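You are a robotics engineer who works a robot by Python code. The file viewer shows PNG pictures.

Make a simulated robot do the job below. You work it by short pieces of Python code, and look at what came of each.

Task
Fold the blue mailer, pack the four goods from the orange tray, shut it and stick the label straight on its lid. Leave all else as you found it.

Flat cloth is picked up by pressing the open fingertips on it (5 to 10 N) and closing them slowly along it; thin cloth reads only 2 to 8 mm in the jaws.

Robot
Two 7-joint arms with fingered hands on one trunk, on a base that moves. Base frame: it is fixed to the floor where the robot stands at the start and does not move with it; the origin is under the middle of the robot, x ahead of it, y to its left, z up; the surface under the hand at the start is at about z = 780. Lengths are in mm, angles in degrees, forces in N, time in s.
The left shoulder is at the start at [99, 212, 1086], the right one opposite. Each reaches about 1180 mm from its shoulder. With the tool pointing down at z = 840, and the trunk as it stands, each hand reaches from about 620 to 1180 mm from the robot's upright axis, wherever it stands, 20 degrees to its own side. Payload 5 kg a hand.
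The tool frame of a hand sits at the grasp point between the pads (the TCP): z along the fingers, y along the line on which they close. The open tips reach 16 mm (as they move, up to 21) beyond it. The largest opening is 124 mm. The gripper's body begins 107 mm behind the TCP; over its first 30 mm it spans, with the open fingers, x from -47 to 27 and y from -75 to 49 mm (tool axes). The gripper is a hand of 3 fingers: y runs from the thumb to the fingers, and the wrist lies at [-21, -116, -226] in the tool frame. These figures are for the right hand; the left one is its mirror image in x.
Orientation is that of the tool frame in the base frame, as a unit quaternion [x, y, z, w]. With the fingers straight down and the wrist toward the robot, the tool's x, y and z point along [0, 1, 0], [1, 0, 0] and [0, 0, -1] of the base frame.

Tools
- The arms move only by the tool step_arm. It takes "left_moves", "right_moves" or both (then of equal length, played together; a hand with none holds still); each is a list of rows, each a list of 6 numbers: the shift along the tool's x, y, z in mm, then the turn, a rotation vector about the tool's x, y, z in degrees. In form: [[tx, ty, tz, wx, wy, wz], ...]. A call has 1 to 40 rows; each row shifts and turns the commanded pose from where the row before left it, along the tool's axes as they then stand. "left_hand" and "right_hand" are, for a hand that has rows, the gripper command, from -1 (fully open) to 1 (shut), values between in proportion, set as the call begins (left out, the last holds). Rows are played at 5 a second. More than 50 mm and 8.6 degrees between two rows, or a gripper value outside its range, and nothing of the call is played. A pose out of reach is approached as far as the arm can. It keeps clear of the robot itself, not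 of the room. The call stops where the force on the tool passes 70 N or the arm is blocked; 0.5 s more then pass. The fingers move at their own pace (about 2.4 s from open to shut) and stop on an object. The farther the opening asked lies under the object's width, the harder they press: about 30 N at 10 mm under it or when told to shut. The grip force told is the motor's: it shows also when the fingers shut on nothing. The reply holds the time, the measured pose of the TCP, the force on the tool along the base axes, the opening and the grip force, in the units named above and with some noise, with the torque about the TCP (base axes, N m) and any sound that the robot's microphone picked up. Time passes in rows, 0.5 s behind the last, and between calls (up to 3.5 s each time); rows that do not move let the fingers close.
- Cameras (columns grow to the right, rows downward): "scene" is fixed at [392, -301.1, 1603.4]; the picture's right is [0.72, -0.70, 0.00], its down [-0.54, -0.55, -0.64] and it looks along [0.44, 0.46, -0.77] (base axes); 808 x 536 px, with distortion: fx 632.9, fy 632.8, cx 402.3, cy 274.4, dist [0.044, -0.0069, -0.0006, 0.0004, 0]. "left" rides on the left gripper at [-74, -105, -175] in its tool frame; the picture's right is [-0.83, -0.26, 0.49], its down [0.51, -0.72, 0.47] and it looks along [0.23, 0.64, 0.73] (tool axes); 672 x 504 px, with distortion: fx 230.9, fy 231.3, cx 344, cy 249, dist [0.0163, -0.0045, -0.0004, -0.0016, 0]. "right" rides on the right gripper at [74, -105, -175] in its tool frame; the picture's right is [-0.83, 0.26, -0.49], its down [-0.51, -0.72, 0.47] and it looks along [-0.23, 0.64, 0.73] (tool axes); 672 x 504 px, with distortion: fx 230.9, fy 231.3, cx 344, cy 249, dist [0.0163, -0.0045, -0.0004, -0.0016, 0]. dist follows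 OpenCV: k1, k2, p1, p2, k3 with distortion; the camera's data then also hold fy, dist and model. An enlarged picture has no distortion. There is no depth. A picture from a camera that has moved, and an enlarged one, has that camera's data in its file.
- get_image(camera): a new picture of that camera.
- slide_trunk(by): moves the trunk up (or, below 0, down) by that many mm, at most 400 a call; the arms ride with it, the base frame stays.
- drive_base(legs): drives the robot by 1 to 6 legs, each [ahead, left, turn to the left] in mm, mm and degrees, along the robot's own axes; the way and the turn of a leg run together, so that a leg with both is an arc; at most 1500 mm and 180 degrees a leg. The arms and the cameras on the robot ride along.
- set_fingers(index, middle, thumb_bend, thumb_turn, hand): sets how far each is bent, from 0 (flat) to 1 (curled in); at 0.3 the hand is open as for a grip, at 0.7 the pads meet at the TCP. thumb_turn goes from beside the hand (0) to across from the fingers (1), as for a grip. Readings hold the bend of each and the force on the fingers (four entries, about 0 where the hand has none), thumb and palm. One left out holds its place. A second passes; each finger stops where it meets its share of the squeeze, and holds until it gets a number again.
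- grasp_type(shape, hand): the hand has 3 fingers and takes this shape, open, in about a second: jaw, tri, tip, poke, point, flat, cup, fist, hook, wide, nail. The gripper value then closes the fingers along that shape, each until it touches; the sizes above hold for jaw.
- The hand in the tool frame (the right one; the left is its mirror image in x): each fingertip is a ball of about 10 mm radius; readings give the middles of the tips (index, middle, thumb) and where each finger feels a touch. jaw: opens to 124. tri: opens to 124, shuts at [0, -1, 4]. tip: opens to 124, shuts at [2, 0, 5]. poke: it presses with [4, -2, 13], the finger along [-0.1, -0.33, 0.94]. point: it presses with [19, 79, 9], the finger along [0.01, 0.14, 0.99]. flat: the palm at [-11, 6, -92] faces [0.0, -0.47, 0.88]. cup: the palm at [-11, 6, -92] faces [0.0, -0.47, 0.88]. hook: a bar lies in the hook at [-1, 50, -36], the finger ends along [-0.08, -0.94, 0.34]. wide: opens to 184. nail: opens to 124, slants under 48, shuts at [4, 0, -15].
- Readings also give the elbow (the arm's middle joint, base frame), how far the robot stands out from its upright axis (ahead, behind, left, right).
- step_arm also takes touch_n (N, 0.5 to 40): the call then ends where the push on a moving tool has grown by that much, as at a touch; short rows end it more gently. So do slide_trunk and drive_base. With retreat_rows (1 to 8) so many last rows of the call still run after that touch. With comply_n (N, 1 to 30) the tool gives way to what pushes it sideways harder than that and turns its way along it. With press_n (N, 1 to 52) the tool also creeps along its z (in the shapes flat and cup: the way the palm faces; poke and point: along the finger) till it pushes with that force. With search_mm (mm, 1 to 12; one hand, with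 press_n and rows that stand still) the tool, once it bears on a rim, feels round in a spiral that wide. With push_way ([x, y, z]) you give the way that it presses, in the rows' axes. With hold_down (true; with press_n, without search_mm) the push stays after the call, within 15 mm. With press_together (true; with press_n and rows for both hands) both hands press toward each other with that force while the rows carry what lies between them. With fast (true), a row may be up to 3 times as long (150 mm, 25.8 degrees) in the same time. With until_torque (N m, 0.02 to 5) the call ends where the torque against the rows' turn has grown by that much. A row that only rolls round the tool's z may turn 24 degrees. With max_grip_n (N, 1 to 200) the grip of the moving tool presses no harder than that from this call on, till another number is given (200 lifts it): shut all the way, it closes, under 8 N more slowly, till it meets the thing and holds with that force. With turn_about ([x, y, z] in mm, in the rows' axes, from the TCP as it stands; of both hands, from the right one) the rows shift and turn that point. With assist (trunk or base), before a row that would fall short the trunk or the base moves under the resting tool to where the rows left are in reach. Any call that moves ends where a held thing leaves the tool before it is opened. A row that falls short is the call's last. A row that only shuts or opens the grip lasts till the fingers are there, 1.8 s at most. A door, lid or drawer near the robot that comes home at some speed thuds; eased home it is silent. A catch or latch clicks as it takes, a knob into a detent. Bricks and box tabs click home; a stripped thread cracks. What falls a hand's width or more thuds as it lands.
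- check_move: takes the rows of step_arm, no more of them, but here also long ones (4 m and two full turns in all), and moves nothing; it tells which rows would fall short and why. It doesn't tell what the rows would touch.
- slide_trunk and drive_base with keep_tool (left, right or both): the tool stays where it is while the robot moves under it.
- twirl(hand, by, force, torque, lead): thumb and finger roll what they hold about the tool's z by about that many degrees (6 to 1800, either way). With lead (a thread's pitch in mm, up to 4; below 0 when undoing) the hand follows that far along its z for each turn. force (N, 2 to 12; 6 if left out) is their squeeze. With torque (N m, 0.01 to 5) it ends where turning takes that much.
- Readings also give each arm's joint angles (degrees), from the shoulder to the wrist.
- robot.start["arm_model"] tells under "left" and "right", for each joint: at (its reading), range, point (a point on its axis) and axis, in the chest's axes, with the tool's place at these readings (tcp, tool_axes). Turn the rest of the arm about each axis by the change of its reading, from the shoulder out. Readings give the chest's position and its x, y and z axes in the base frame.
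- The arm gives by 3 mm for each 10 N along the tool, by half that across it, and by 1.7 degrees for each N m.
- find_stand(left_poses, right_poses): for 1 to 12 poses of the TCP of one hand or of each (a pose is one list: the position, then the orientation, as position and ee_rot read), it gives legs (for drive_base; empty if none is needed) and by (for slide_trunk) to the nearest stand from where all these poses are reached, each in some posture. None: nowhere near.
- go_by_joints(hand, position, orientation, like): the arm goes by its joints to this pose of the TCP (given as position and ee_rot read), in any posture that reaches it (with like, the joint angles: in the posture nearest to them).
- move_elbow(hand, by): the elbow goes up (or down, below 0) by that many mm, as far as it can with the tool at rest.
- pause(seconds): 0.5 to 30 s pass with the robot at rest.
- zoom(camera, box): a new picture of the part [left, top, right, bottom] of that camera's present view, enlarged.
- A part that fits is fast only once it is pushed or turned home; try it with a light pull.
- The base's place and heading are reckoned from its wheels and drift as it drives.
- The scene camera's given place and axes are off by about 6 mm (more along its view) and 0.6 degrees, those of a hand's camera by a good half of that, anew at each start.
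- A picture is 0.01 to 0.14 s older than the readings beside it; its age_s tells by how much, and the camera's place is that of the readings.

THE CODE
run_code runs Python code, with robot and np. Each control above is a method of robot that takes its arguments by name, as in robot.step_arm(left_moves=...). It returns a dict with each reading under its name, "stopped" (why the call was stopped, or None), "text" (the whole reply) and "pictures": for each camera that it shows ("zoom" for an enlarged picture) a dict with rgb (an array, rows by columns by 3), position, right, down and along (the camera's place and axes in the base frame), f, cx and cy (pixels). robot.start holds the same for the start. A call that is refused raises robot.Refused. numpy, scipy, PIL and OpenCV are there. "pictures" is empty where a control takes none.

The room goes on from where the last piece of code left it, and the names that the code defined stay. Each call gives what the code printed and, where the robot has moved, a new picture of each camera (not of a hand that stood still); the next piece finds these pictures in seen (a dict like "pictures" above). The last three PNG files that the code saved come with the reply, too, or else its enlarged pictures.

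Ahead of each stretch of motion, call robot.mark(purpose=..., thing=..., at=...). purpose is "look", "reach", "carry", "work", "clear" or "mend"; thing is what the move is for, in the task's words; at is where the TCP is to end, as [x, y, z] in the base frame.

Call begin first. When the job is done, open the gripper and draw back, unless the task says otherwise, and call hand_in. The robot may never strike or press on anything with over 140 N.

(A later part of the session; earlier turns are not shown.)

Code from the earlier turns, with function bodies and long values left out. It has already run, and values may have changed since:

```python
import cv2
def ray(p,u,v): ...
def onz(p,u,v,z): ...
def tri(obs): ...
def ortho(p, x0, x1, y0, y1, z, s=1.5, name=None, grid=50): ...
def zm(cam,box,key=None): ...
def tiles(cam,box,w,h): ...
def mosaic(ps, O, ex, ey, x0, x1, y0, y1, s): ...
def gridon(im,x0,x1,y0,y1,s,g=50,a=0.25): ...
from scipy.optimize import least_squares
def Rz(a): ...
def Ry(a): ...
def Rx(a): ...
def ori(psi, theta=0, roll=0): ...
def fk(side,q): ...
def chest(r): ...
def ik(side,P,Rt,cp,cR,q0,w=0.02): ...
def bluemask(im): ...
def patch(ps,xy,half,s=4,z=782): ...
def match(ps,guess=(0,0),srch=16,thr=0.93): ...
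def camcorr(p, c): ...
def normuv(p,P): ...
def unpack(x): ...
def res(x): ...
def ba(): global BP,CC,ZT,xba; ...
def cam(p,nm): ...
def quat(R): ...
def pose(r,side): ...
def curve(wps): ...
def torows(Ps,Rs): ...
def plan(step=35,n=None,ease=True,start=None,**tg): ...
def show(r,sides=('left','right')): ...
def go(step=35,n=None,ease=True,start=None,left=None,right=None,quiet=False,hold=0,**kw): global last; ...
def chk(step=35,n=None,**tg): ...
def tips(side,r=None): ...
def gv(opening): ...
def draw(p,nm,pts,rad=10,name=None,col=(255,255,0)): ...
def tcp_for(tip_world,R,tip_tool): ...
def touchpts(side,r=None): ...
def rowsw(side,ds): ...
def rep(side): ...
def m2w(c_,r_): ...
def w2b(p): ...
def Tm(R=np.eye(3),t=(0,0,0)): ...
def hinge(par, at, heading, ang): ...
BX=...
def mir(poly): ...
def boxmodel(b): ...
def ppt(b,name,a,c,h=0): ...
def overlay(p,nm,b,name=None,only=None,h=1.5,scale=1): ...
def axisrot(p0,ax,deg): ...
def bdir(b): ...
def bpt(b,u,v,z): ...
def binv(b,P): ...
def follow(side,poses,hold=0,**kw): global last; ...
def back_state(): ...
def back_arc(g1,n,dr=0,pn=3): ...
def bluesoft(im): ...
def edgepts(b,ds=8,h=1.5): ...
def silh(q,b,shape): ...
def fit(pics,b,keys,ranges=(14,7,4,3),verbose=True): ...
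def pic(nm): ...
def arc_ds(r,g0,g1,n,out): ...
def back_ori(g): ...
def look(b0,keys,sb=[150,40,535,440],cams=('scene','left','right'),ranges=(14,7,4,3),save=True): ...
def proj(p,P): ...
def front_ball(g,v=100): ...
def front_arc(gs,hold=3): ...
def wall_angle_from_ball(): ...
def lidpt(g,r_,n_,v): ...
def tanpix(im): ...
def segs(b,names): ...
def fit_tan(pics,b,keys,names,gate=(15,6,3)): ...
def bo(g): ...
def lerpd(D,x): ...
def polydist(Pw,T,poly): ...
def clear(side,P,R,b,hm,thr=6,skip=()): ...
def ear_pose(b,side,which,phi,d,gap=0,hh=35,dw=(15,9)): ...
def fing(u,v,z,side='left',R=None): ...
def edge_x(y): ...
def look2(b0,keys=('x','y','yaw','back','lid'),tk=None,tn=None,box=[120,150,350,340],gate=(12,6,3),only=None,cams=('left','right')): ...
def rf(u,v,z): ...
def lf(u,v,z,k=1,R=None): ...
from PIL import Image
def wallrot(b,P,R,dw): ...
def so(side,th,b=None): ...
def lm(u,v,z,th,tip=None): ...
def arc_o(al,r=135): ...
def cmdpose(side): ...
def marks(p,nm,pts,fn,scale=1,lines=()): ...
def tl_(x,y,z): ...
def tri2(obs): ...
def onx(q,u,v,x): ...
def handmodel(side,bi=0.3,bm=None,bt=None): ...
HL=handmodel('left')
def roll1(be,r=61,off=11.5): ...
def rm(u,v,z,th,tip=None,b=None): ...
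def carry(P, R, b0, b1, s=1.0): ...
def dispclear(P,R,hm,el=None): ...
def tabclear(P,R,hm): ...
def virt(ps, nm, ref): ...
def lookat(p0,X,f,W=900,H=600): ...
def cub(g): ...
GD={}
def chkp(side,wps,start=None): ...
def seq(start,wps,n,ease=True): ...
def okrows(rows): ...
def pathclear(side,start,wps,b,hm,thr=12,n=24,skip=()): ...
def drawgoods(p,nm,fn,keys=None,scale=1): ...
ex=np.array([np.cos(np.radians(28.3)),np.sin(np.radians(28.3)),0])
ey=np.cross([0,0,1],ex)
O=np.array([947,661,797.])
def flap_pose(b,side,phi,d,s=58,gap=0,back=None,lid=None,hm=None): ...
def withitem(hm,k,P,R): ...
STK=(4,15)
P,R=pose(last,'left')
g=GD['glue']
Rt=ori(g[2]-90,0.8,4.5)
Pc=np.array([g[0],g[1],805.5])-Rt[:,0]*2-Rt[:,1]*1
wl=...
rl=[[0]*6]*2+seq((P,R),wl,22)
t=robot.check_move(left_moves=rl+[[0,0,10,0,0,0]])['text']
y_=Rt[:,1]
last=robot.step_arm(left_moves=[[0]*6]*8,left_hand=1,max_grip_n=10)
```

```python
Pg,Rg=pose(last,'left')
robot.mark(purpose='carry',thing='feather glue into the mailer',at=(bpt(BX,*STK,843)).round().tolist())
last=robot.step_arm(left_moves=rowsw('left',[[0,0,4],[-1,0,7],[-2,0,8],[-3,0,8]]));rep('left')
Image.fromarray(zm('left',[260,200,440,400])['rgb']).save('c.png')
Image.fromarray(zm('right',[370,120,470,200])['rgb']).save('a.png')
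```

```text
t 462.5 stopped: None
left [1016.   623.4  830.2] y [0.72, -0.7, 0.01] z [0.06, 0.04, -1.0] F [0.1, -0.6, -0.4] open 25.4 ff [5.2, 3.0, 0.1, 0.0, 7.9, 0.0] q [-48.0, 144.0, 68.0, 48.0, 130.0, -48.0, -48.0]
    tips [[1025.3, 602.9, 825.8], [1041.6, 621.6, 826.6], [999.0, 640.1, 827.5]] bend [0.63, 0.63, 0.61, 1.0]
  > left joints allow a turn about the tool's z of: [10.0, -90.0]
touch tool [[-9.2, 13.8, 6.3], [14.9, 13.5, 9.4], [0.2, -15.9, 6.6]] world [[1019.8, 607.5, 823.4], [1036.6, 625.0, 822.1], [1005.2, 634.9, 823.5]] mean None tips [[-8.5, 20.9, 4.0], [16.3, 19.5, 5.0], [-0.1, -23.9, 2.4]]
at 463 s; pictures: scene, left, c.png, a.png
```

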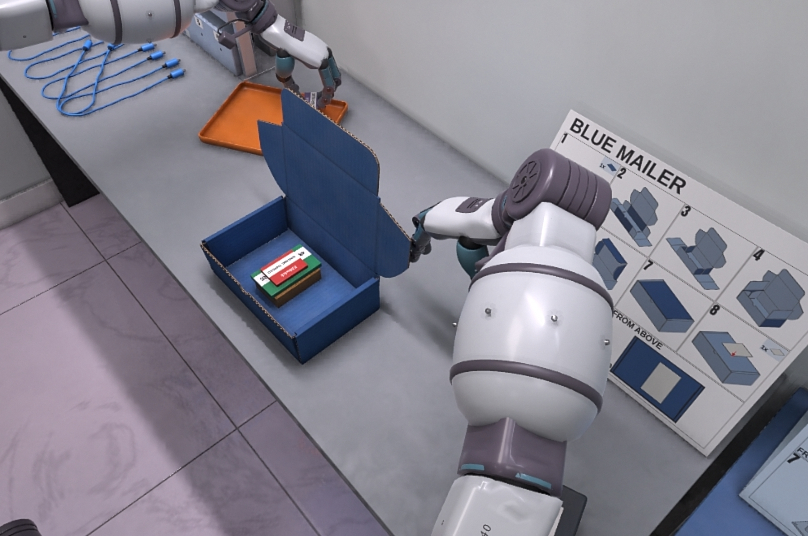

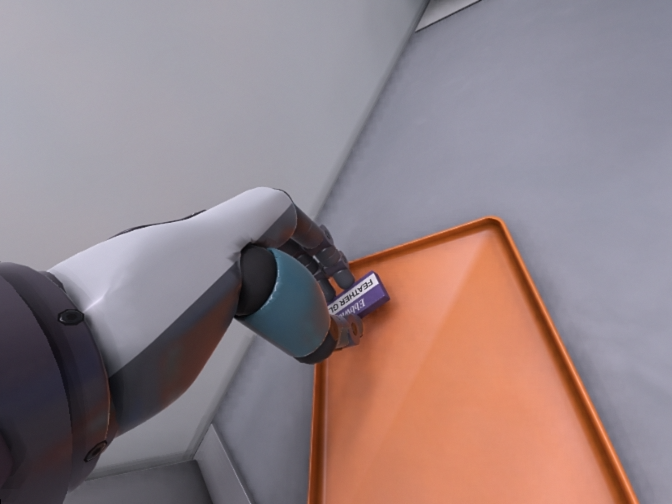

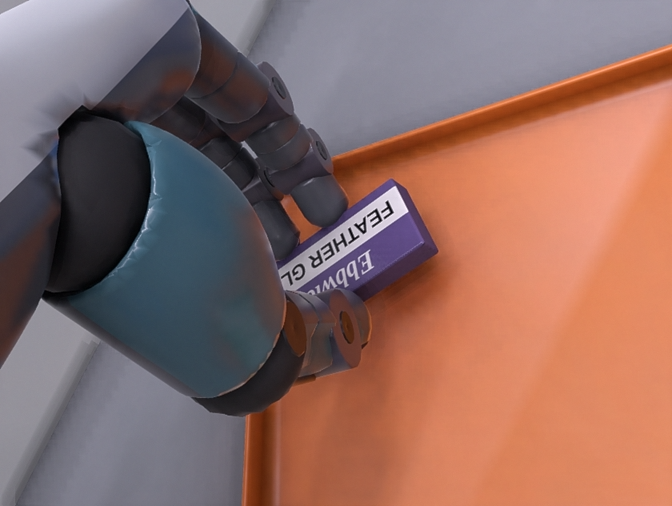

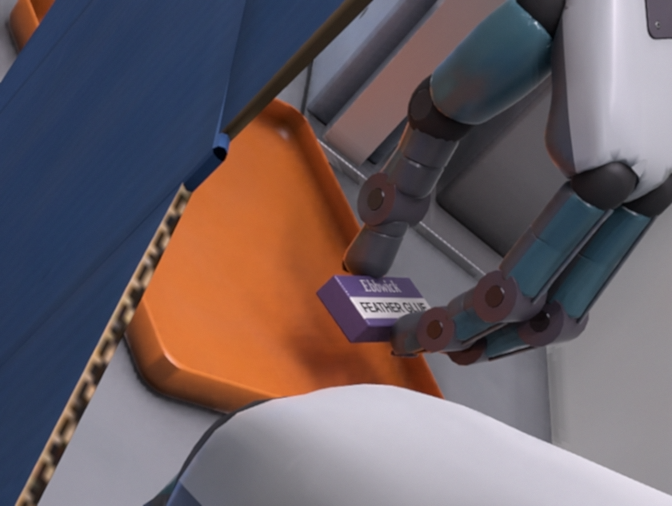

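```python
P,R=pose(last,'left')
ctr=Rg.T@(np.r_[GD['glue'][:2],784]-Pg)+[0,0,0.5];ctr[1]=-1.3;print(ctr)
hm=withitem(handmodel('left',0.63),'glue',Pg,Rg)
Rp=Rz(BX['yaw']-90-(GD['glue'][2]-90))@Rg
Pp=bpt(BX,STK[0],STK[1]+3,783+25.6+9+7)-Rp@ctr
wl=[(P+[-30,2,16],R),(np.array([880,615,868.]),Rz(-12)@Rg),(np.array([728,565,892.]),Rz(-38)@Rg),(bpt(BX,-8,150,896),Rp),(Pp+[-2,12,48],Rp),(Pp+[0,0,28],Rp),(Pp+[0,0,7],Rp)]
pathclear('left',(P,R),wl,BX,hm,thr=14,n=40)
rl=seq((P,R),wl,26);assert okrows(rl) and 'every row' in robot.check_move(left_moves=rl)['text']
robot.mark(purpose='carry',thing='feather glue into the mailer',at=Pp.round().tolist())
last=robot.step_arm(left_moves=rl);show(last,('left',))
if last['stopped'] is None:
    d=Pp-pose(last,'left')[0]
    last=robot.step_arm(left_moves=rowsw('left',[d*[0.5,0.5,0]+[0,0,-2.5]]*2+[[0,0,-1.5]]*4),touch_n=2);rep('left')
Image.fromarray(zm('scene',[220,220,350,320])['rgb']).save('a.png');print(Pp)
```

```text
[ 0.4 -1.3 19.8]
t 465.4 stopped: stopped in row 1 (left hand): the held thing left the tool; the commanded pose is now the measured one
left [1016.3  623.1  830.6] y [0.72, -0.7, 0.01] z [0.06, 0.04, -1.0] F [-0.6, 0.5, -0.1] open 0.0 ff [0.1, 0.0, 0.0, 0.0, 0.0, 0.0] q [-48.0, 144.0, 68.0, 48.0, 130.0, -49.0, -48.0]
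    tips [[1014.8, 612.9, 825.3], [1030.5, 632.6, 827.4], [1011.3, 628.2, 828.3]] bend [0.7, 0.71, 0.71, 1.0]
  > left joints allow a turn about the tool's z of: [10.0, -90.0]
  > stopped in row 1 (left hand): the held thing left the tool; the commanded pose is now the measured one
[707.6 307.1 844.3]
at 465 s; pictures: scene, left, a.png
```

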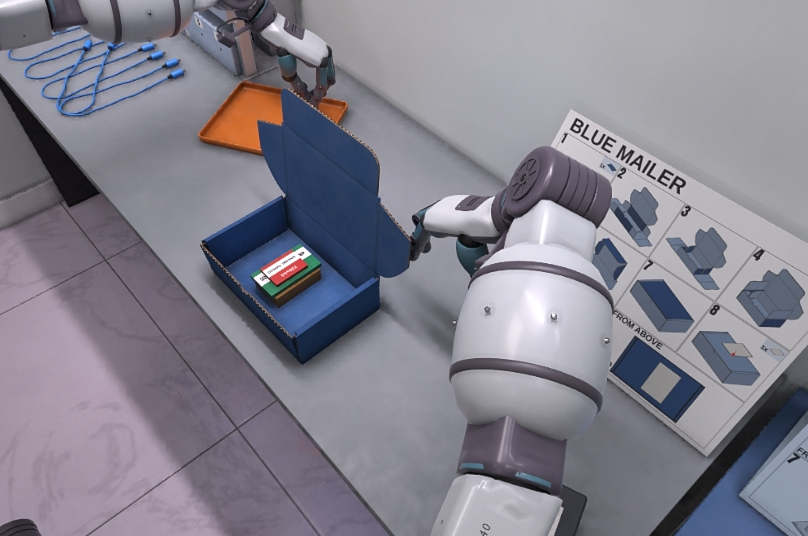

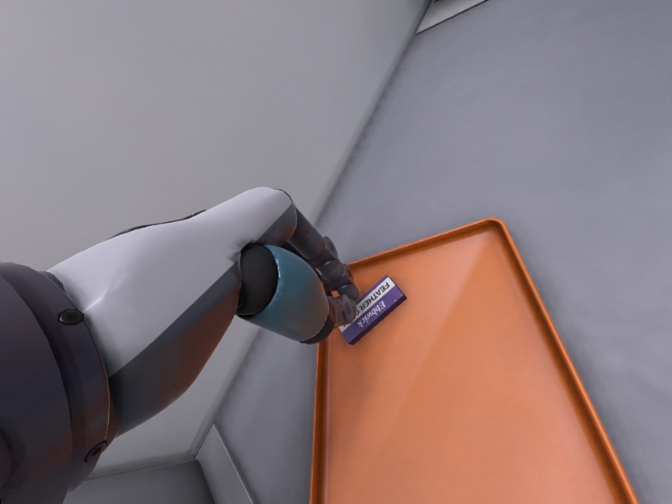

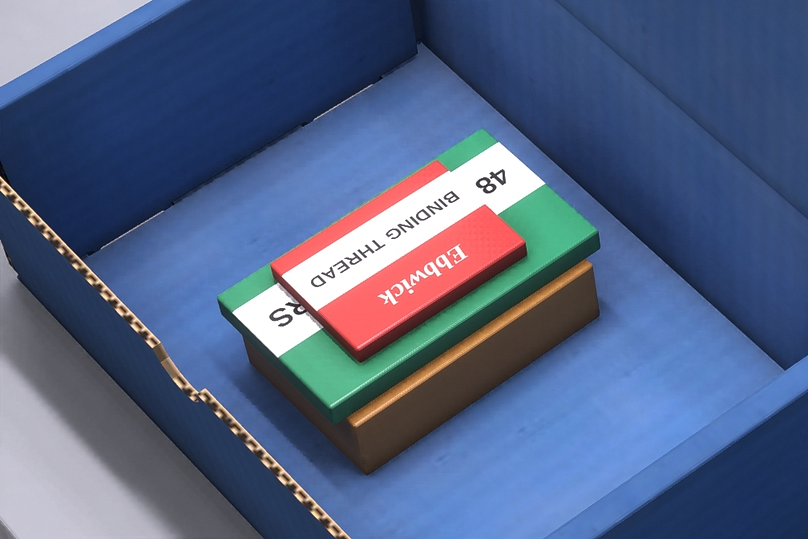

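```python
pa=zm('left',[300,250,440,370]);Image.fromarray(pa['rgb']).save('a.png')
pb=zm('right',[370,120,470,200]);Image.fromarray(pb['rgb']).save('b.png')
```

```text
at 468 s; pictures: a.png, b.png
```

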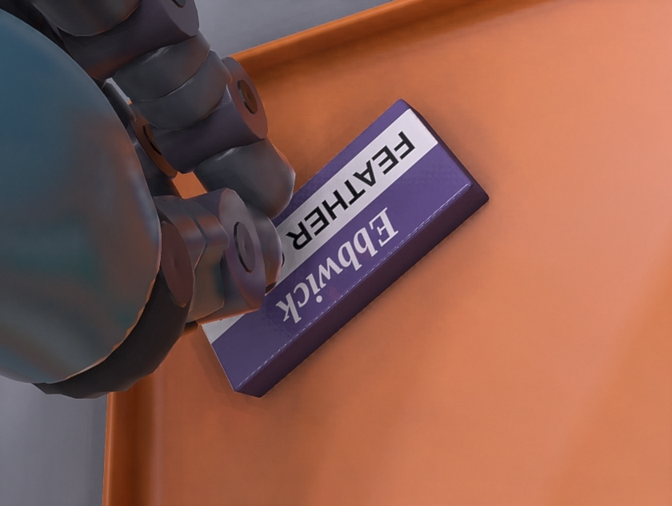

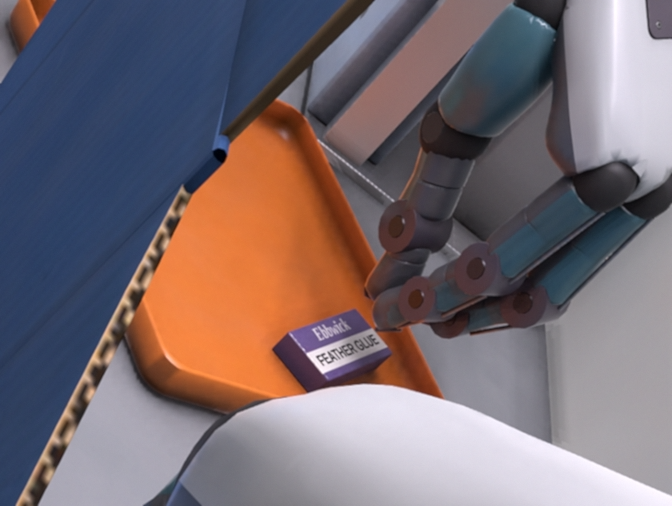

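```python
qa=cam(pa,'left');qb=cam(pb,'right')
# corner order: TL,TR,BR,BL of the print (top), then bottom
o1=[(473,183),(233,391),None,(402,99),(489,199),(259,397),None,None]
o2=[(288,331),(355,309),(391,349),(328,378),(273,350),None,None,None]
def f(x):
    C=cub([x[0],x[1],x[2],75,30.1,x[3],784]);return np.concatenate([(proj(q,C[i:i+1])[0]-o[i])/s for q,o,s in ((qa,o1,4),(qb,o2,4)) for i in range(8) if o[i]])
s=least_squares(f,[1020,625,60,12]);print(s.x.round(1),s.fun.round(1))
GD['glue']=np.array([s.x[0],s.x[1],s.x[2],75,30.1,s.x[3],784]);print(((cub(GD['glue'])[:4]-O)@np.c_[ex,ey]).round(1))
P,R=pose(last,'left');ql=cam(pa,'left')
print('index DIP',tri([(qa,249,95),(qb,415,299)]),R.T@(tri([(qa,249,95),(qb,415,299)])[0]-P),'thumb IP',R.T@(tri([(qa,243,245),(qb,396,227)])[0]-P),'mid DIP',R.T@(tri([(qa,152,136),(qb,449,328)])[0]-P))
```

```text
[1012.1  619.4   57.7   13.3] [ 0.4  0.6 -0.3  0.8 -0.2 -0.9  1.8  0.8  0.8  1.2  0.8  0.8  1.1  0.6  1.7  2.2  1.   1.5 -0.4  1.1]
[[ -2.4 -72.8]
 [ 62.9 -36. ]
 [ 77.7 -62.3]
 [ 12.3 -99.1]]
index DIP (array([1011.1,  598.9,  842.2]), [array([3.4, 1.7]), array([ 1.9, -0. ])]) [-20.1  13.3 -12.9] thumb IP [-12.4 -21.1 -21.2] mid DIP [ 8.6 23.3 -4.1]
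at 468 s; pictures: none, as the robot has not moved
```

```python
g=GD['glue'];P,R=pose(last,'left')
for roll in (0,1.5,3):
    Rt=ori(g[2]-90,1.8,roll);Pc=np.array([g[0],g[1],800])-Rt[:,0]*2.5-Rt[:,1]*1.5
    wl=[(Pc+[0,0,24],Rt),(Pc+[0,0,8],Rt),(Pc-[0,0,3],Rt)]
    print(roll,robot.check_move(left_moves=seq((P,R),wl,8))['text'].split('\n')[0],ik('left',Pc,Rt,*chest(last),np.array(last['left_joint angles']))[0].round())
```

```text
0 every row is in reach [-51. 141.  71.  54. 121. -42. -29.]
1.5 every row is in reach [-50. 140.  70.  55. 119. -41. -28.]
3 every row is in reach [-50. 140.  69.  57. 117. -40. -27.]
at 470 s; pictures: scene
```

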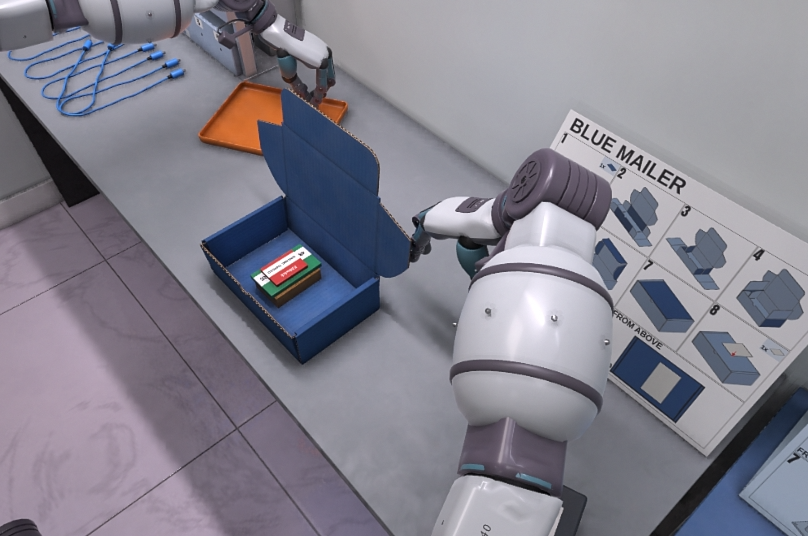

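```python
Rt=ori(g[2]-90,2.2,0);Pc=np.array([g[0],g[1],800])-Rt[:,0]*2.5-Rt[:,1]*1.5
robot.mark(purpose='mend',thing='feather glue: grip it again, lower',at=Pc.round().tolist())
go(left=[(Pc+[0,0,26],Rt),(Pc+[0,0,7],Rt)],n=7,left_hand=gv(42),quiet=True)
d=Pc-pose(last,'left')[0]
last=robot.step_arm(left_moves=rowsw('left',[d*[0.5,0.5,0]+[0,0,-2.5]]*2+[[0,0,-1.3]]*5),touch_n=4);rep('left')
last=robot.step_arm(left_moves=[[0]*6]*9,left_hand=1,max_grip_n=10,press_n=2);rep('left');print(last['left_finger_force'])
drawgoods(zm('left',[260,200,440,400]),'left','c.png',scale=1.3,keys=['glue'])
```

```text
t 473.4 stopped: stopped in row 5 (left hand): the force on the tool changed by as much as was asked; the commanded pose now lies on the row's line, as far along as the tool got
left [1011.2  618.1  801.9] y [0.84, -0.53, 0.03] z [0.03, -0.01, -1.0] F [1.4, -0.4, 1.6] open 41.8 ff [0.0, 0.1, 0.0, 0.0, 2.1, 0.0] q [-48.0, 142.0, 63.0, 54.0, 128.0, -40.0, -32.0]
    tips [[1032.4, 594.0, 797.2], [1044.5, 615.3, 798.4], [984.2, 634.8, 797.1]] bend [0.56, 0.57, 0.57, 1.0]
  > left joints allow a turn about the tool's z of: [20.0, -80.0]
  > stopped in row 5 (left hand): the force on the tool changed by as much as was asked; the commanded pose now lies on the row's line, as far along as the tool got
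touch tool [None, None, [-4.8, -36.6, 16.2]] world [[978.2, 633.4, 784.4]] mean None tips [[-9.0, 30.6, 5.7], [15.5, 29.5, 4.6], [-0.4, -31.9, 3.7]]
t 476.9 stopped: None
left [1010.3  617.2  800.8] y [0.84, -0.53, 0.03] z [0.03, -0.01, -1.0] F [0.3, 0.9, 2.3] open 26.8 ff [4.6, 3.9, 0.0, 0.0, 10.0, 0.0] q [-48.0, 142.0, 63.0, 54.0, 128.0, -40.0, -32.0]
    tips [[1024.5, 597.8, 797.3], [1037.4, 619.8, 796.2], [990.1, 629.5, 796.4]] bend [0.62, 0.63, 0.61, 1.0]
  > left joints allow a turn about the tool's z of: [20.0, -80.0]
touch tool [[-9.6, 15.0, 6.7], [15.9, 14.1, 6.1], [-1.2, -16.9, 5.8]] world [[1018.0, 601.0, 794.6], [1030.9, 623.0, 795.2], [995.6, 625.1, 794.4]] mean [0.03, 0.14, 2.1] tips [[-8.8, 22.2, 4.2], [16.7, 21.3, 5.4], [-0.5, -23.8, 3.6]]
10.2
at 477 s; pictures: scene, left, c.png
```

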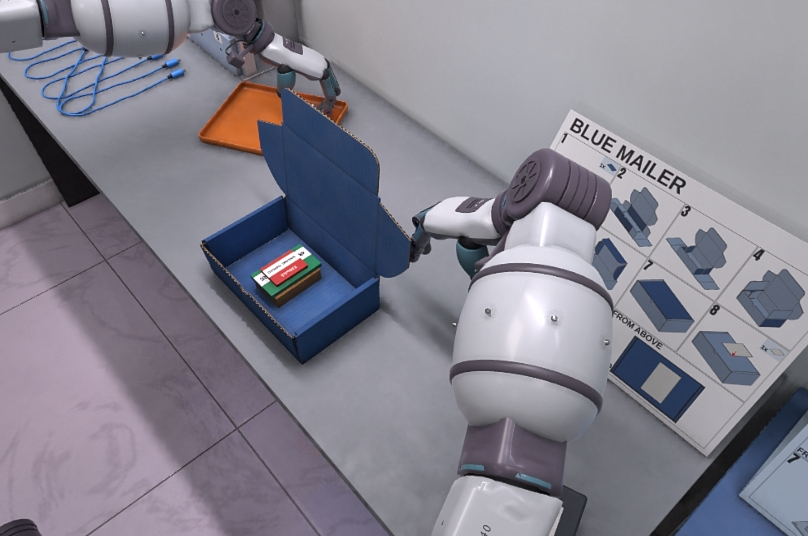

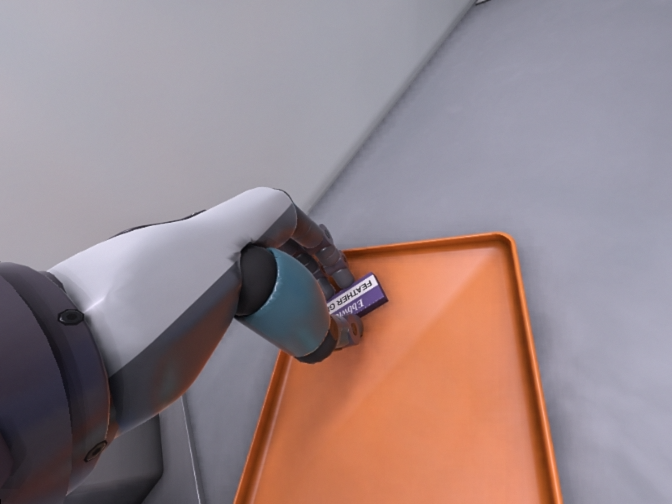

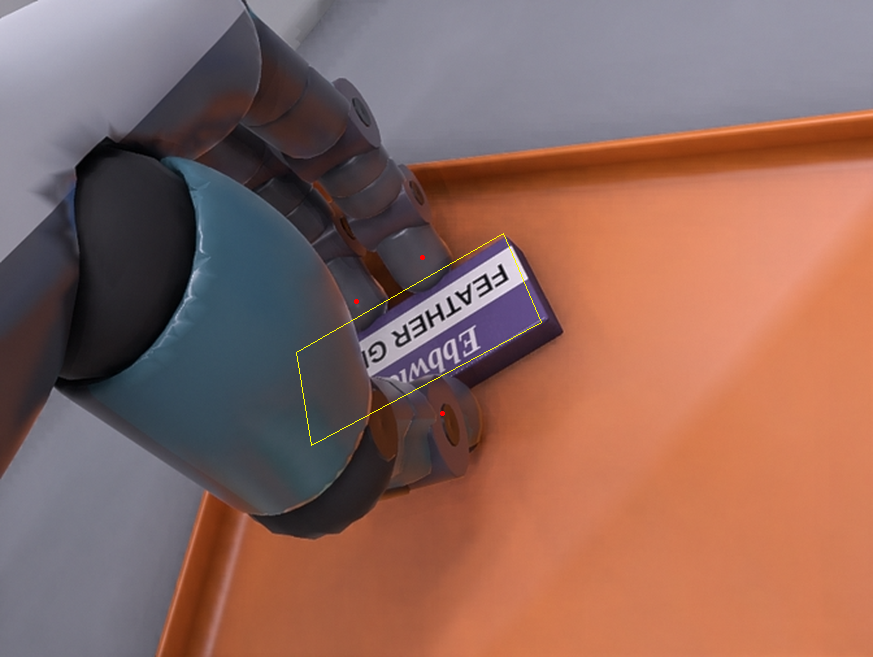

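```python
Pg,Rg=pose(last,'left')
last=robot.step_arm(left_moves=rowsw('left',[[0,0,2.5],[0,0,2.5]]));rep('left');p1=zm('left',[320,250,410,340]);t1=last['clock']
Image.fromarray(p1['rgb']).save('a.png')
```

```text
t 479.7 stopped: None
left [1011.3  616.4  805.2] y [0.84, -0.54, 0.03] z [0.03, -0.02, -1.0] F [1.0, 0.3, -0.6] open 24.6 ff [3.9, 4.4, 0.1, 0.0, 8.4, 0.0] q [-47.0, 142.0, 63.0, 54.0, 128.0, -40.0, -32.0]
    tips [[1025.4, 597.0, 801.8], [1038.3, 617.5, 801.5], [991.5, 629.7, 800.0]] bend [0.62, 0.62, 0.62, 1.0]
  > left joints allow a turn about the tool's z of: [20.0, -80.0]
touch tool [[-8.8, 14.6, 6.0], [15.8, 14.2, 7.1], [1.3, -14.6, 5.0]] world [[1019.1, 601.0, 799.7], [1032.0, 622.0, 798.6], [999.8, 625.2, 799.7]] mean None tips [[-8.8, 22.2, 4.2], [15.4, 22.1, 4.5], [0.6, -24.0, 4.4]]
at 480 s; pictures: scene, left, a.png
```

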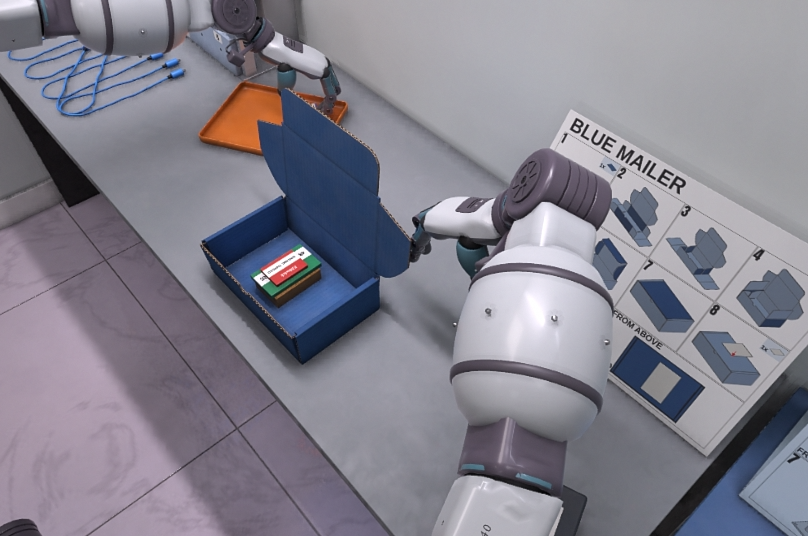

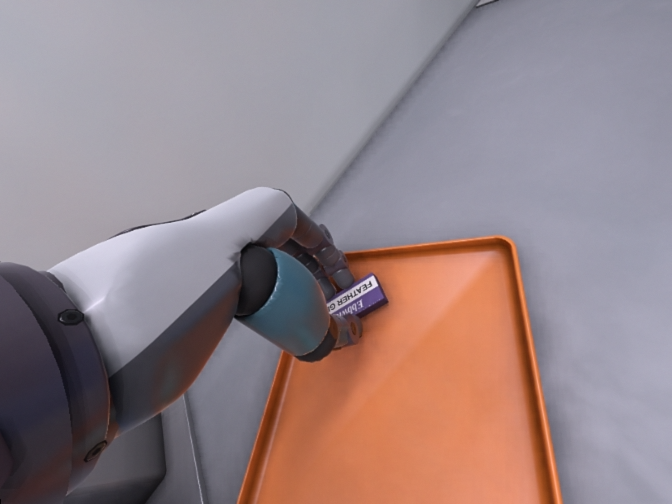

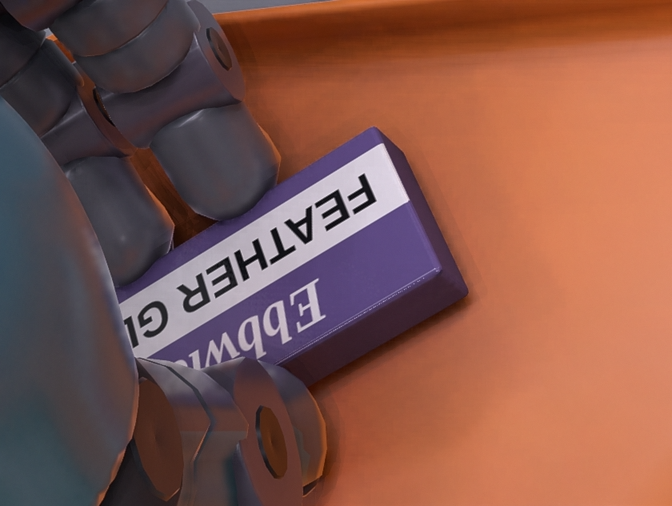

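```python
last=robot.pause(seconds=0.5);rep('left');p2=zm('left',[320,250,410,340]);print(last['clock']-t1)
a_=cv2.cvtColor(p1['rgb'],cv2.COLOR_RGB2GRAY).astype(np.float32);b_=cv2.cvtColor(p2['rgb'],cv2.COLOR_RGB2GRAY).astype(np.float32)
Image.fromarray(np.concatenate([p1['rgb'],p2['rgb']],1)).save('a.png')
```

```text
t 482.2 stopped: None
left [1011.4  616.5  805.1] y [0.84, -0.54, 0.03] z [0.03, -0.02, -1.0] F [0.3, -0.5, -0.3] open 25.2 ff [4.3, 4.2, 0.0, 0.1, 9.0, 0.0] q [-47.0, 142.0, 63.0, 54.0, 128.0, -40.0, -32.0]
    tips [[1025.5, 597.1, 801.7], [1038.1, 618.6, 800.0], [991.8, 629.3, 800.9]] bend [0.62, 0.62, 0.62, 1.0]
touch tool [[-8.8, 14.6, 6.7], [14.8, 13.6, 6.8], [0.3, -15.4, 4.7]] world [[1019.2, 601.1, 798.9], [1031.0, 621.6, 798.8], [998.7, 624.9, 799.9]] mean [0.21, -0.16, -0.09] tips [[-8.8, 22.2, 4.2], [16.1, 21.2, 5.9], [0.3, -23.5, 3.4]]
2.5
at 482 s; pictures: scene, a.png
```

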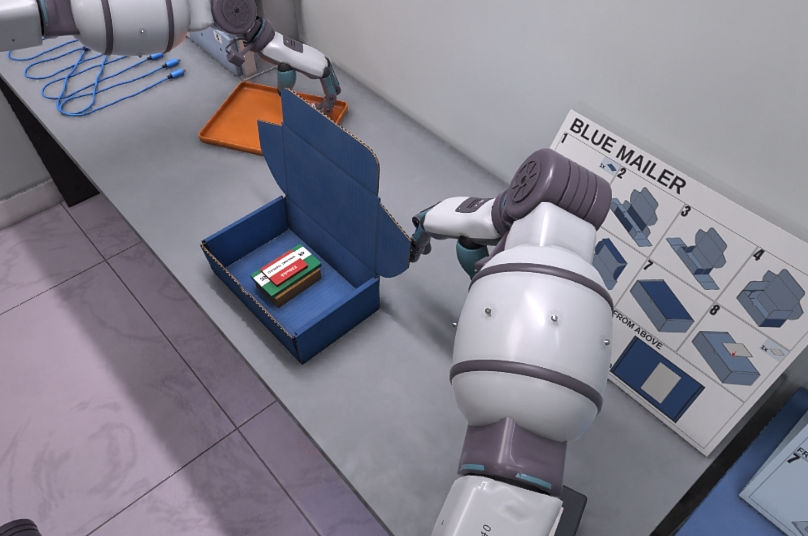

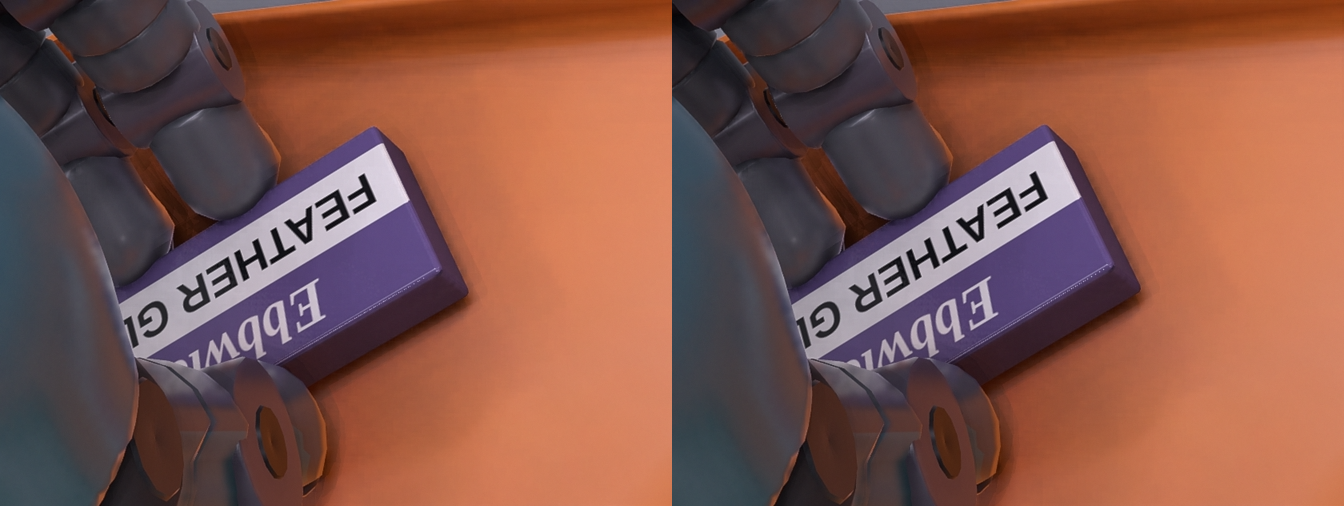

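```python
P,R=pose(last,'left');Rt=ori(GD['glue'][2]-90,0,0)
rows=seq((P,R),[(P+[0,0,-5.5],Rt)],3)+[[0]*6]*7
last=robot.step_arm(left_moves=rows,left_hand=1,max_grip_n=3,press_n=10);rep('left');print(last['left_finger_force'])
last=robot.step_arm(left_moves=[[0]*6]*4,left_hand=1,max_grip_n=7);rep('left');print(last['left_finger_force'])
p3=zm('left',[320,250,410,340]);Image.fromarray(np.concatenate([p1['rgb'],p3['rgb']],1)).save('a.png')
```

```text
t 486.4 stopped: None
left [1011.1  617.2  800.3] y [0.85, -0.53, 0.0] z [0.0, -0.0, -1.0] F [0.0, -0.3, 11.0] open 24.6 ff [1.7, 2.2, 0.0, 0.0, 11.9, 0.1] q [-48.0, 143.0, 63.0, 52.0, 128.0, -42.0, -32.0]
    tips [[1026.2, 598.9, 795.6], [1037.6, 619.5, 794.4], [990.0, 630.0, 795.6]] bend [0.61, 0.63, 0.62, 1.0]
  > left joints allow a turn about the tool's z of: [10.0, -80.0]
touch tool [[-8.3, 16.0, 5.4], [15.1, 12.5, 5.1], [-3.3, -23.8, 10.7]] world [[1020.2, 601.6, 795.0], [1029.7, 623.3, 795.2], [989.2, 627.1, 789.5]] mean [-0.85, 0.37, 10.26] tips [[-7.4, 22.5, 4.8], [16.1, 21.2, 5.9], [-0.4, -24.7, 4.6]]
2.8
t 487.3 stopped: None
left [1011.   617.5  800. ] y [0.85, -0.53, 0.0] z [0.0, -0.0, -1.0] F [-1.8, 0.1, 9.3] open 25.5 ff [4.0, 2.8, 0.1, 0.0, 11.9, 0.0] q [-48.0, 143.0, 63.0, 52.0, 128.0, -42.0, -32.0]
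    tips [[1025.3, 598.5, 795.1], [1037.3, 619.1, 795.1], [989.9, 630.3, 795.3]] bend [0.62, 0.63, 0.61, 1.0]
  > left joints allow a turn about the tool's z of: [10.0, -80.0]
touch tool [[-10.8, 15.9, 5.8], [14.0, 13.4, 4.7], [-1.3, -21.8, 9.8]] world [[1018.7, 599.9, 794.3], [1029.8, 622.2, 795.3], [991.9, 628.0, 790.1]] mean [-0.92, 0.7, 9.73] tips [[-8.4, 22.2, 5.0], [15.4, 21.4, 4.9], [-0.4, -24.7, 4.6]]
6.8
at 487 s; pictures: scene, left, a.png
```

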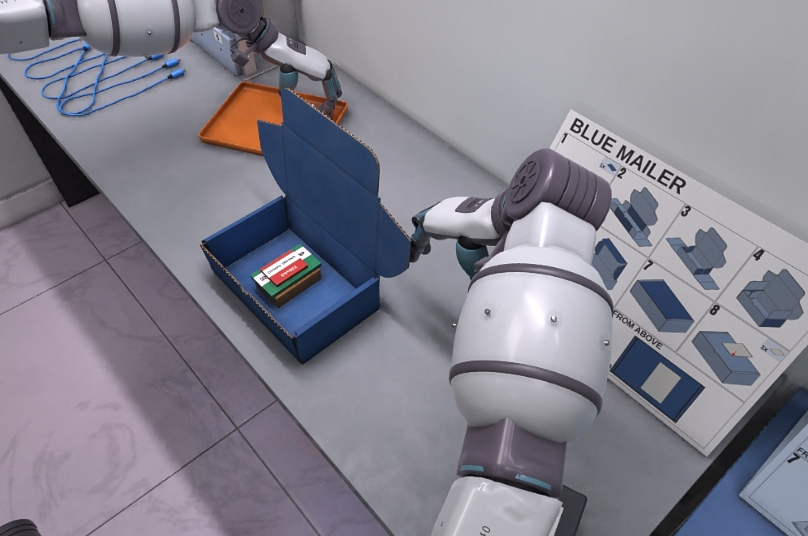

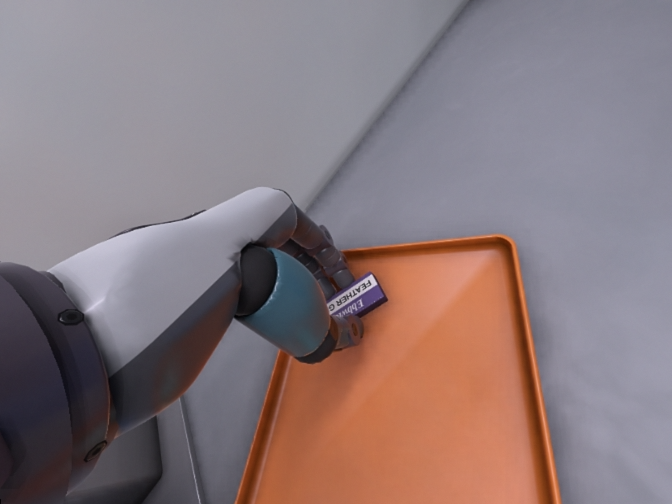

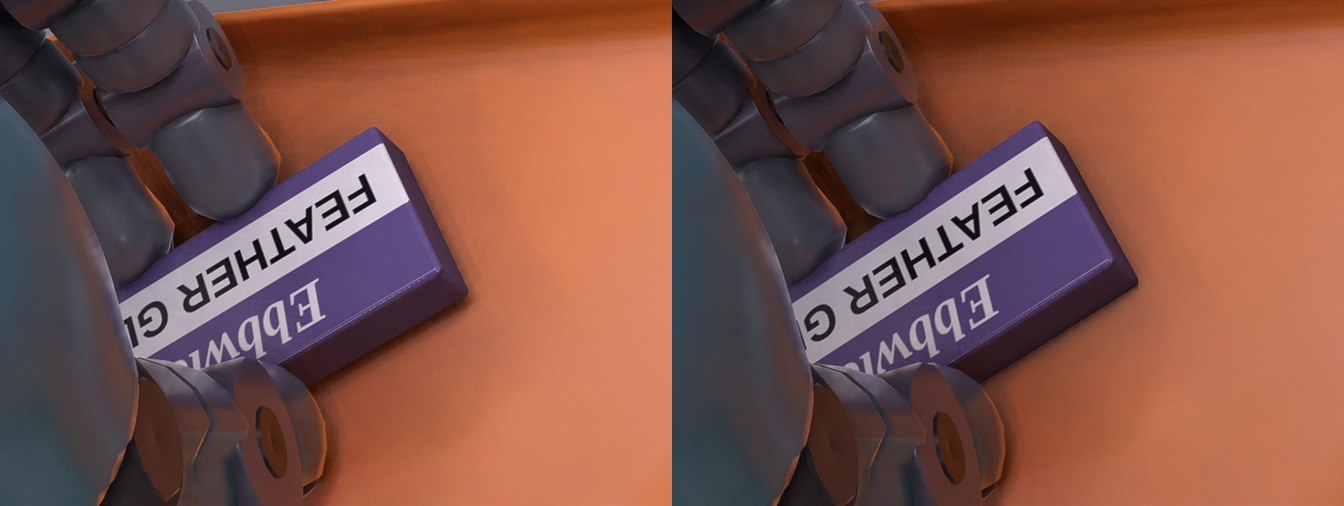

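```python
Pg,Rg=pose(last,'left');P,R=Pg,Rg
ctr=Rg.T@(np.r_[GD['glue'][:2],784]-Pg);ctr[1]=-1.5;print(ctr)
Rp=Rz(BX['yaw']-90-(GD['glue'][2]-90))@Rg
Pp=bpt(BX,STK[0],STK[1]+3,783+25.6+9+7)-Rp@ctr
wl=[(P+[-2,0,24],R),(P+[-35,0,48],R),(np.array([880,612,868.]),Rz(-18)@Rg),(np.array([728,565,890.]),Rz(-48)@Rg),(bpt(BX,-8,150,893),Rp),(Pp+[-2,12,48],Rp),(Pp+[0,0,28],Rp),(Pp+[0,0,7],Rp)]
rl=seq((P-[0,0,4.5],R),wl,26);assert okrows(rl)
robot.mark(purpose='carry',thing='feather glue into the mailer',at=Pp.round().tolist())
last=robot.step_arm(left_moves=rl);rep('left')
if last['stopped'] is None:
    d=Pp-pose(last,'left')[0]
    last=robot.step_arm(left_moves=rowsw('left',[d*[0.5,0.5,0]+[0,0,-2.5]]*2+[[0,0,-1.5]]*5),touch_n=2);rep('left')
Image.fromarray(zm('scene',[220,220,350,320])['rgb']).save('a.png');print(Pp)
```

```text
[ 2.2 -1.5 16. ]
t 492.9 stopped: None
left [708.3 305.6 844.5] y [-0.02, -1.0, 0.01] z [-0.01, -0.01, -1.0] F [-0.3, -0.1, -1.3] open 24.9 ff [3.1, 2.8, 0.0, 0.0, 6.0, 0.0] q [-39.0, 140.0, 67.0, 101.0, 127.0, -46.0, -48.0]
    tips [[699.5, 283.0, 839.6], [723.3, 283.9, 839.6], [708.2, 329.1, 841.1]] bend [0.62, 0.63, 0.61, 1.0]
  > left joints allow a turn about the tool's z of: [40.0, -30.0]
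touch tool [[-9.1, 14.9, 5.0], [15.6, 13.6, 4.8], [0.5, -16.5, 5.1]] world [[698.9, 290.8, 839.6], [723.6, 291.7, 839.7], [709.1, 322.1, 839.3]] mean None tips [[-8.4, 22.7, 5.1], [15.4, 21.4, 4.9], [-0.5, -23.5, 3.3]]
t 494.2 stopped: stopped in row 4 (left hand): the force on the tool changed by as much as was asked; the commanded pose now lies on the row's line, as far along as the tool got
left [707.  306.6 840.6] y [-0.02, -1.0, 0.01] z [-0.0, -0.01, -1.0] F [0.0, 0.2, 0.2] open 24.9 ff [3.3, 2.8, 0.0, 0.1, 6.3, 0.0] q [-40.0, 140.0, 66.0, 101.0, 127.0, -46.0, -48.0]
    tips [[698.2, 284.0, 835.7], [722.0, 284.9, 835.8], [706.9, 330.1, 837.2]] bend [0.62, 0.63, 0.61, 1.0]
  > left joints allow a turn about the tool's z of: [40.0, -30.0]
  > stopped in row 4 (left hand): the force on the tool changed by as much as was asked; the commanded pose now lies on the row's line, as far along as the tool got
touch tool [[-9.1, 15.2, 5.2], [15.1, 12.5, 5.8], [0.3, -15.6, 5.6]] world [[697.6, 291.5, 835.5], [721.8, 293.8, 834.8], [707.6, 322.2, 834.9]] mean None tips [[-8.4, 22.7, 5.1], [15.4, 21.4, 4.9], [-0.5, -23.5, 3.3]]
[707.3 306.7 840.6]
at 494 s; pictures: scene, left, a.png
```

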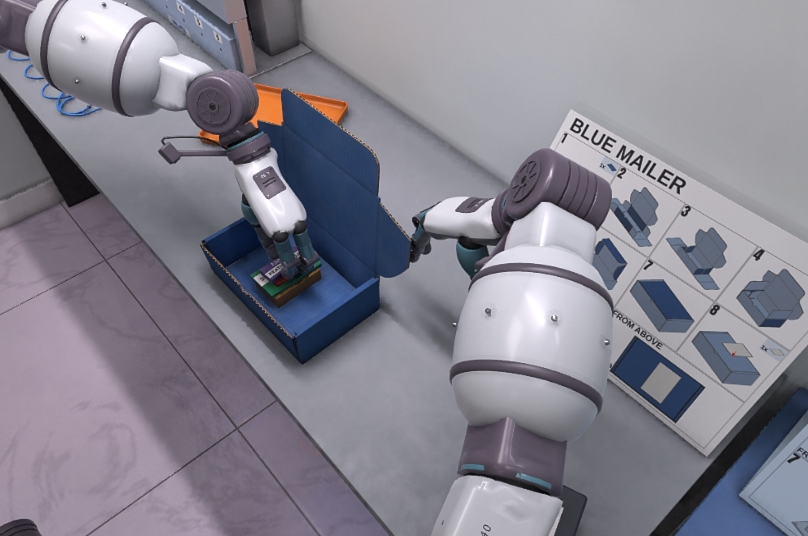

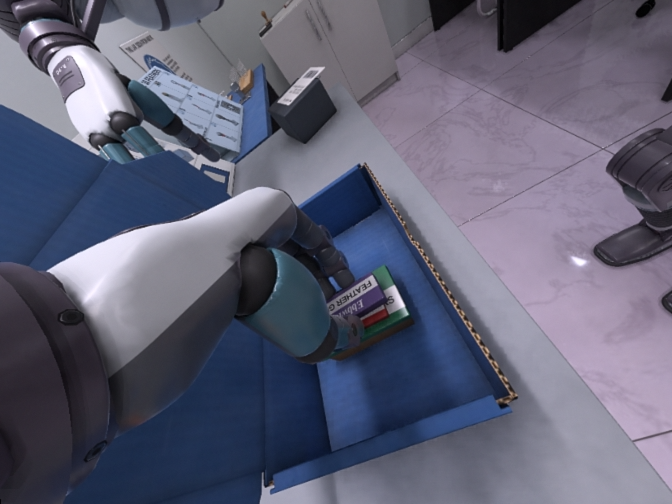

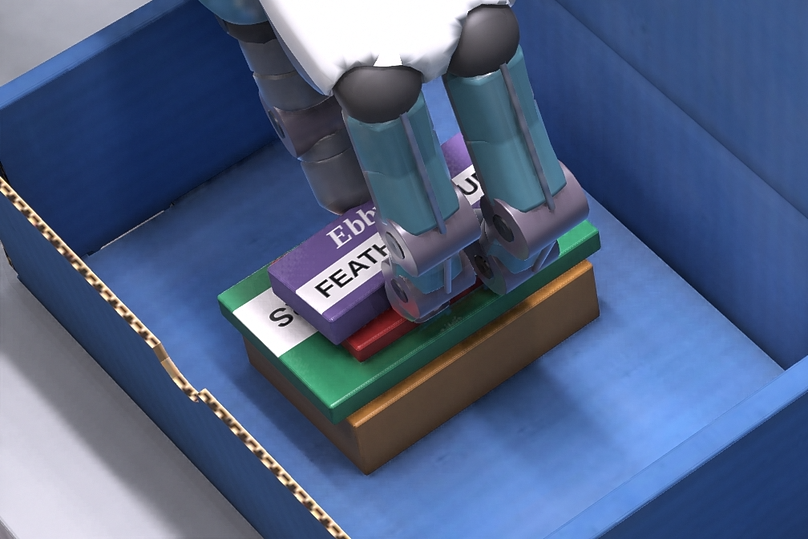

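```python
P,R=pose(last,'left');Rp=so('left',0.8);Ph=bpt(BX,-2,14,802)
print(clear('left',Ph-[0,0,5],Rp,BX,HL,thr=14))
rl=seq((P,R),[(P+[0,0,3],R)],2)+[[0]*6]*4+seq((P+[0,0,3],R),[(Ph,Rp)],5)
robot.mark(purpose='reach',thing='blue mailer: base, to hold it while the dust flap is folded',at=Ph.round().tolist())
last=robot.step_arm(left_moves=rl,left_hand=-1);show(last,('left',))
robot.mark(purpose='work',thing='blue mailer: hold the base down',at=(Ph-[0,0,5]).round().tolist())
last=robot.step_arm(left_moves=[[0]*6]*6,press_n=26,hold_down=True);rep('left')
b=look2(dict(BX),keys=('x','y','yaw','back','lid'),box=[190,180,440,380]);print(b)
```

```text
{'base': ('middletip', 0.1), 'table': ('middletip', 3.1)}
t 496.9 stopped: None
left [703.5 304.8 802.8] y [-0.02, -1.0, 0.01] z [-0.0, -0.01, -1.0] F [0.6, 0.1, 0.2] open 121.7 ff [0.0, 0.1, 0.1, 0.0, 0.1, 0.0] q [-42.0, 140.0, 65.0, 102.0, 125.0, -42.0, -49.0]
    tips [[693.2, 234.5, 799.4], [717.3, 232.9, 798.3], [704.8, 378.2, 799.6]] bend [0.31, 0.3, 0.3, 0.97]
  > left joints allow a turn about the tool's z of: [40.0, -30.0]
t 498.5 stopped: None
left [704.  304.7 795.9] y [-0.02, -1.0, 0.03] z [0.01, -0.03, -1.0] F [-1.0, 3.7, 26.5] open 116.3 ff [0.0, 17.6, 0.0, 0.0, 8.4, 0.0] q [-44.0, 140.0, 66.0, 102.0, 125.0, -41.0, -50.0]
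    tips [[693.9, 234.4, 794.1], [717.9, 234.4, 793.6], [705.5, 378.7, 791.0]] bend [0.31, 0.3, 0.33, 0.97]
  > left joints allow a turn about the tool's z of: [40.0, -20.0]
touch tool [None, [10.2, 73.9, 15.1], [-0.3, -75.0, 9.9]] world [[713.2, 230.2, 783.5], [705.1, 379.3, 783.5]] mean [-0.27, 1.95, 16.11] tips [[-9.0, 70.4, 4.1], [15.0, 69.9, 4.9], [0.3, -74.1, 2.4]]
{'x': '705.3±0.1', 'y': '290.0±0.2', 'yaw': '-1.2±0.1', 'back': '83.8±0.2', 'lid': '1.6±0.3'} n 758 med 1.06
{'x': 705.3320960854564, 'y': 289.9688632966177, 'yaw': -1.1505713376456808, 'front': 85.5154948601774, 'back': 83.78542815534372, 'lid': 1.5614286594539422, 'tuck': 0, 'dL': 2, 'dR': 0, 'eFL': 90, 'eFR': 90, 'eBL': 90, 'eBR': 90, 'oL': 90, 'oR': 90, 'r1L': 90, 'r2L': 90, 'r1R': 90, 'r2R': 90}
at 499 s; pictures: scene, left, a.png, b.png, c.png
```

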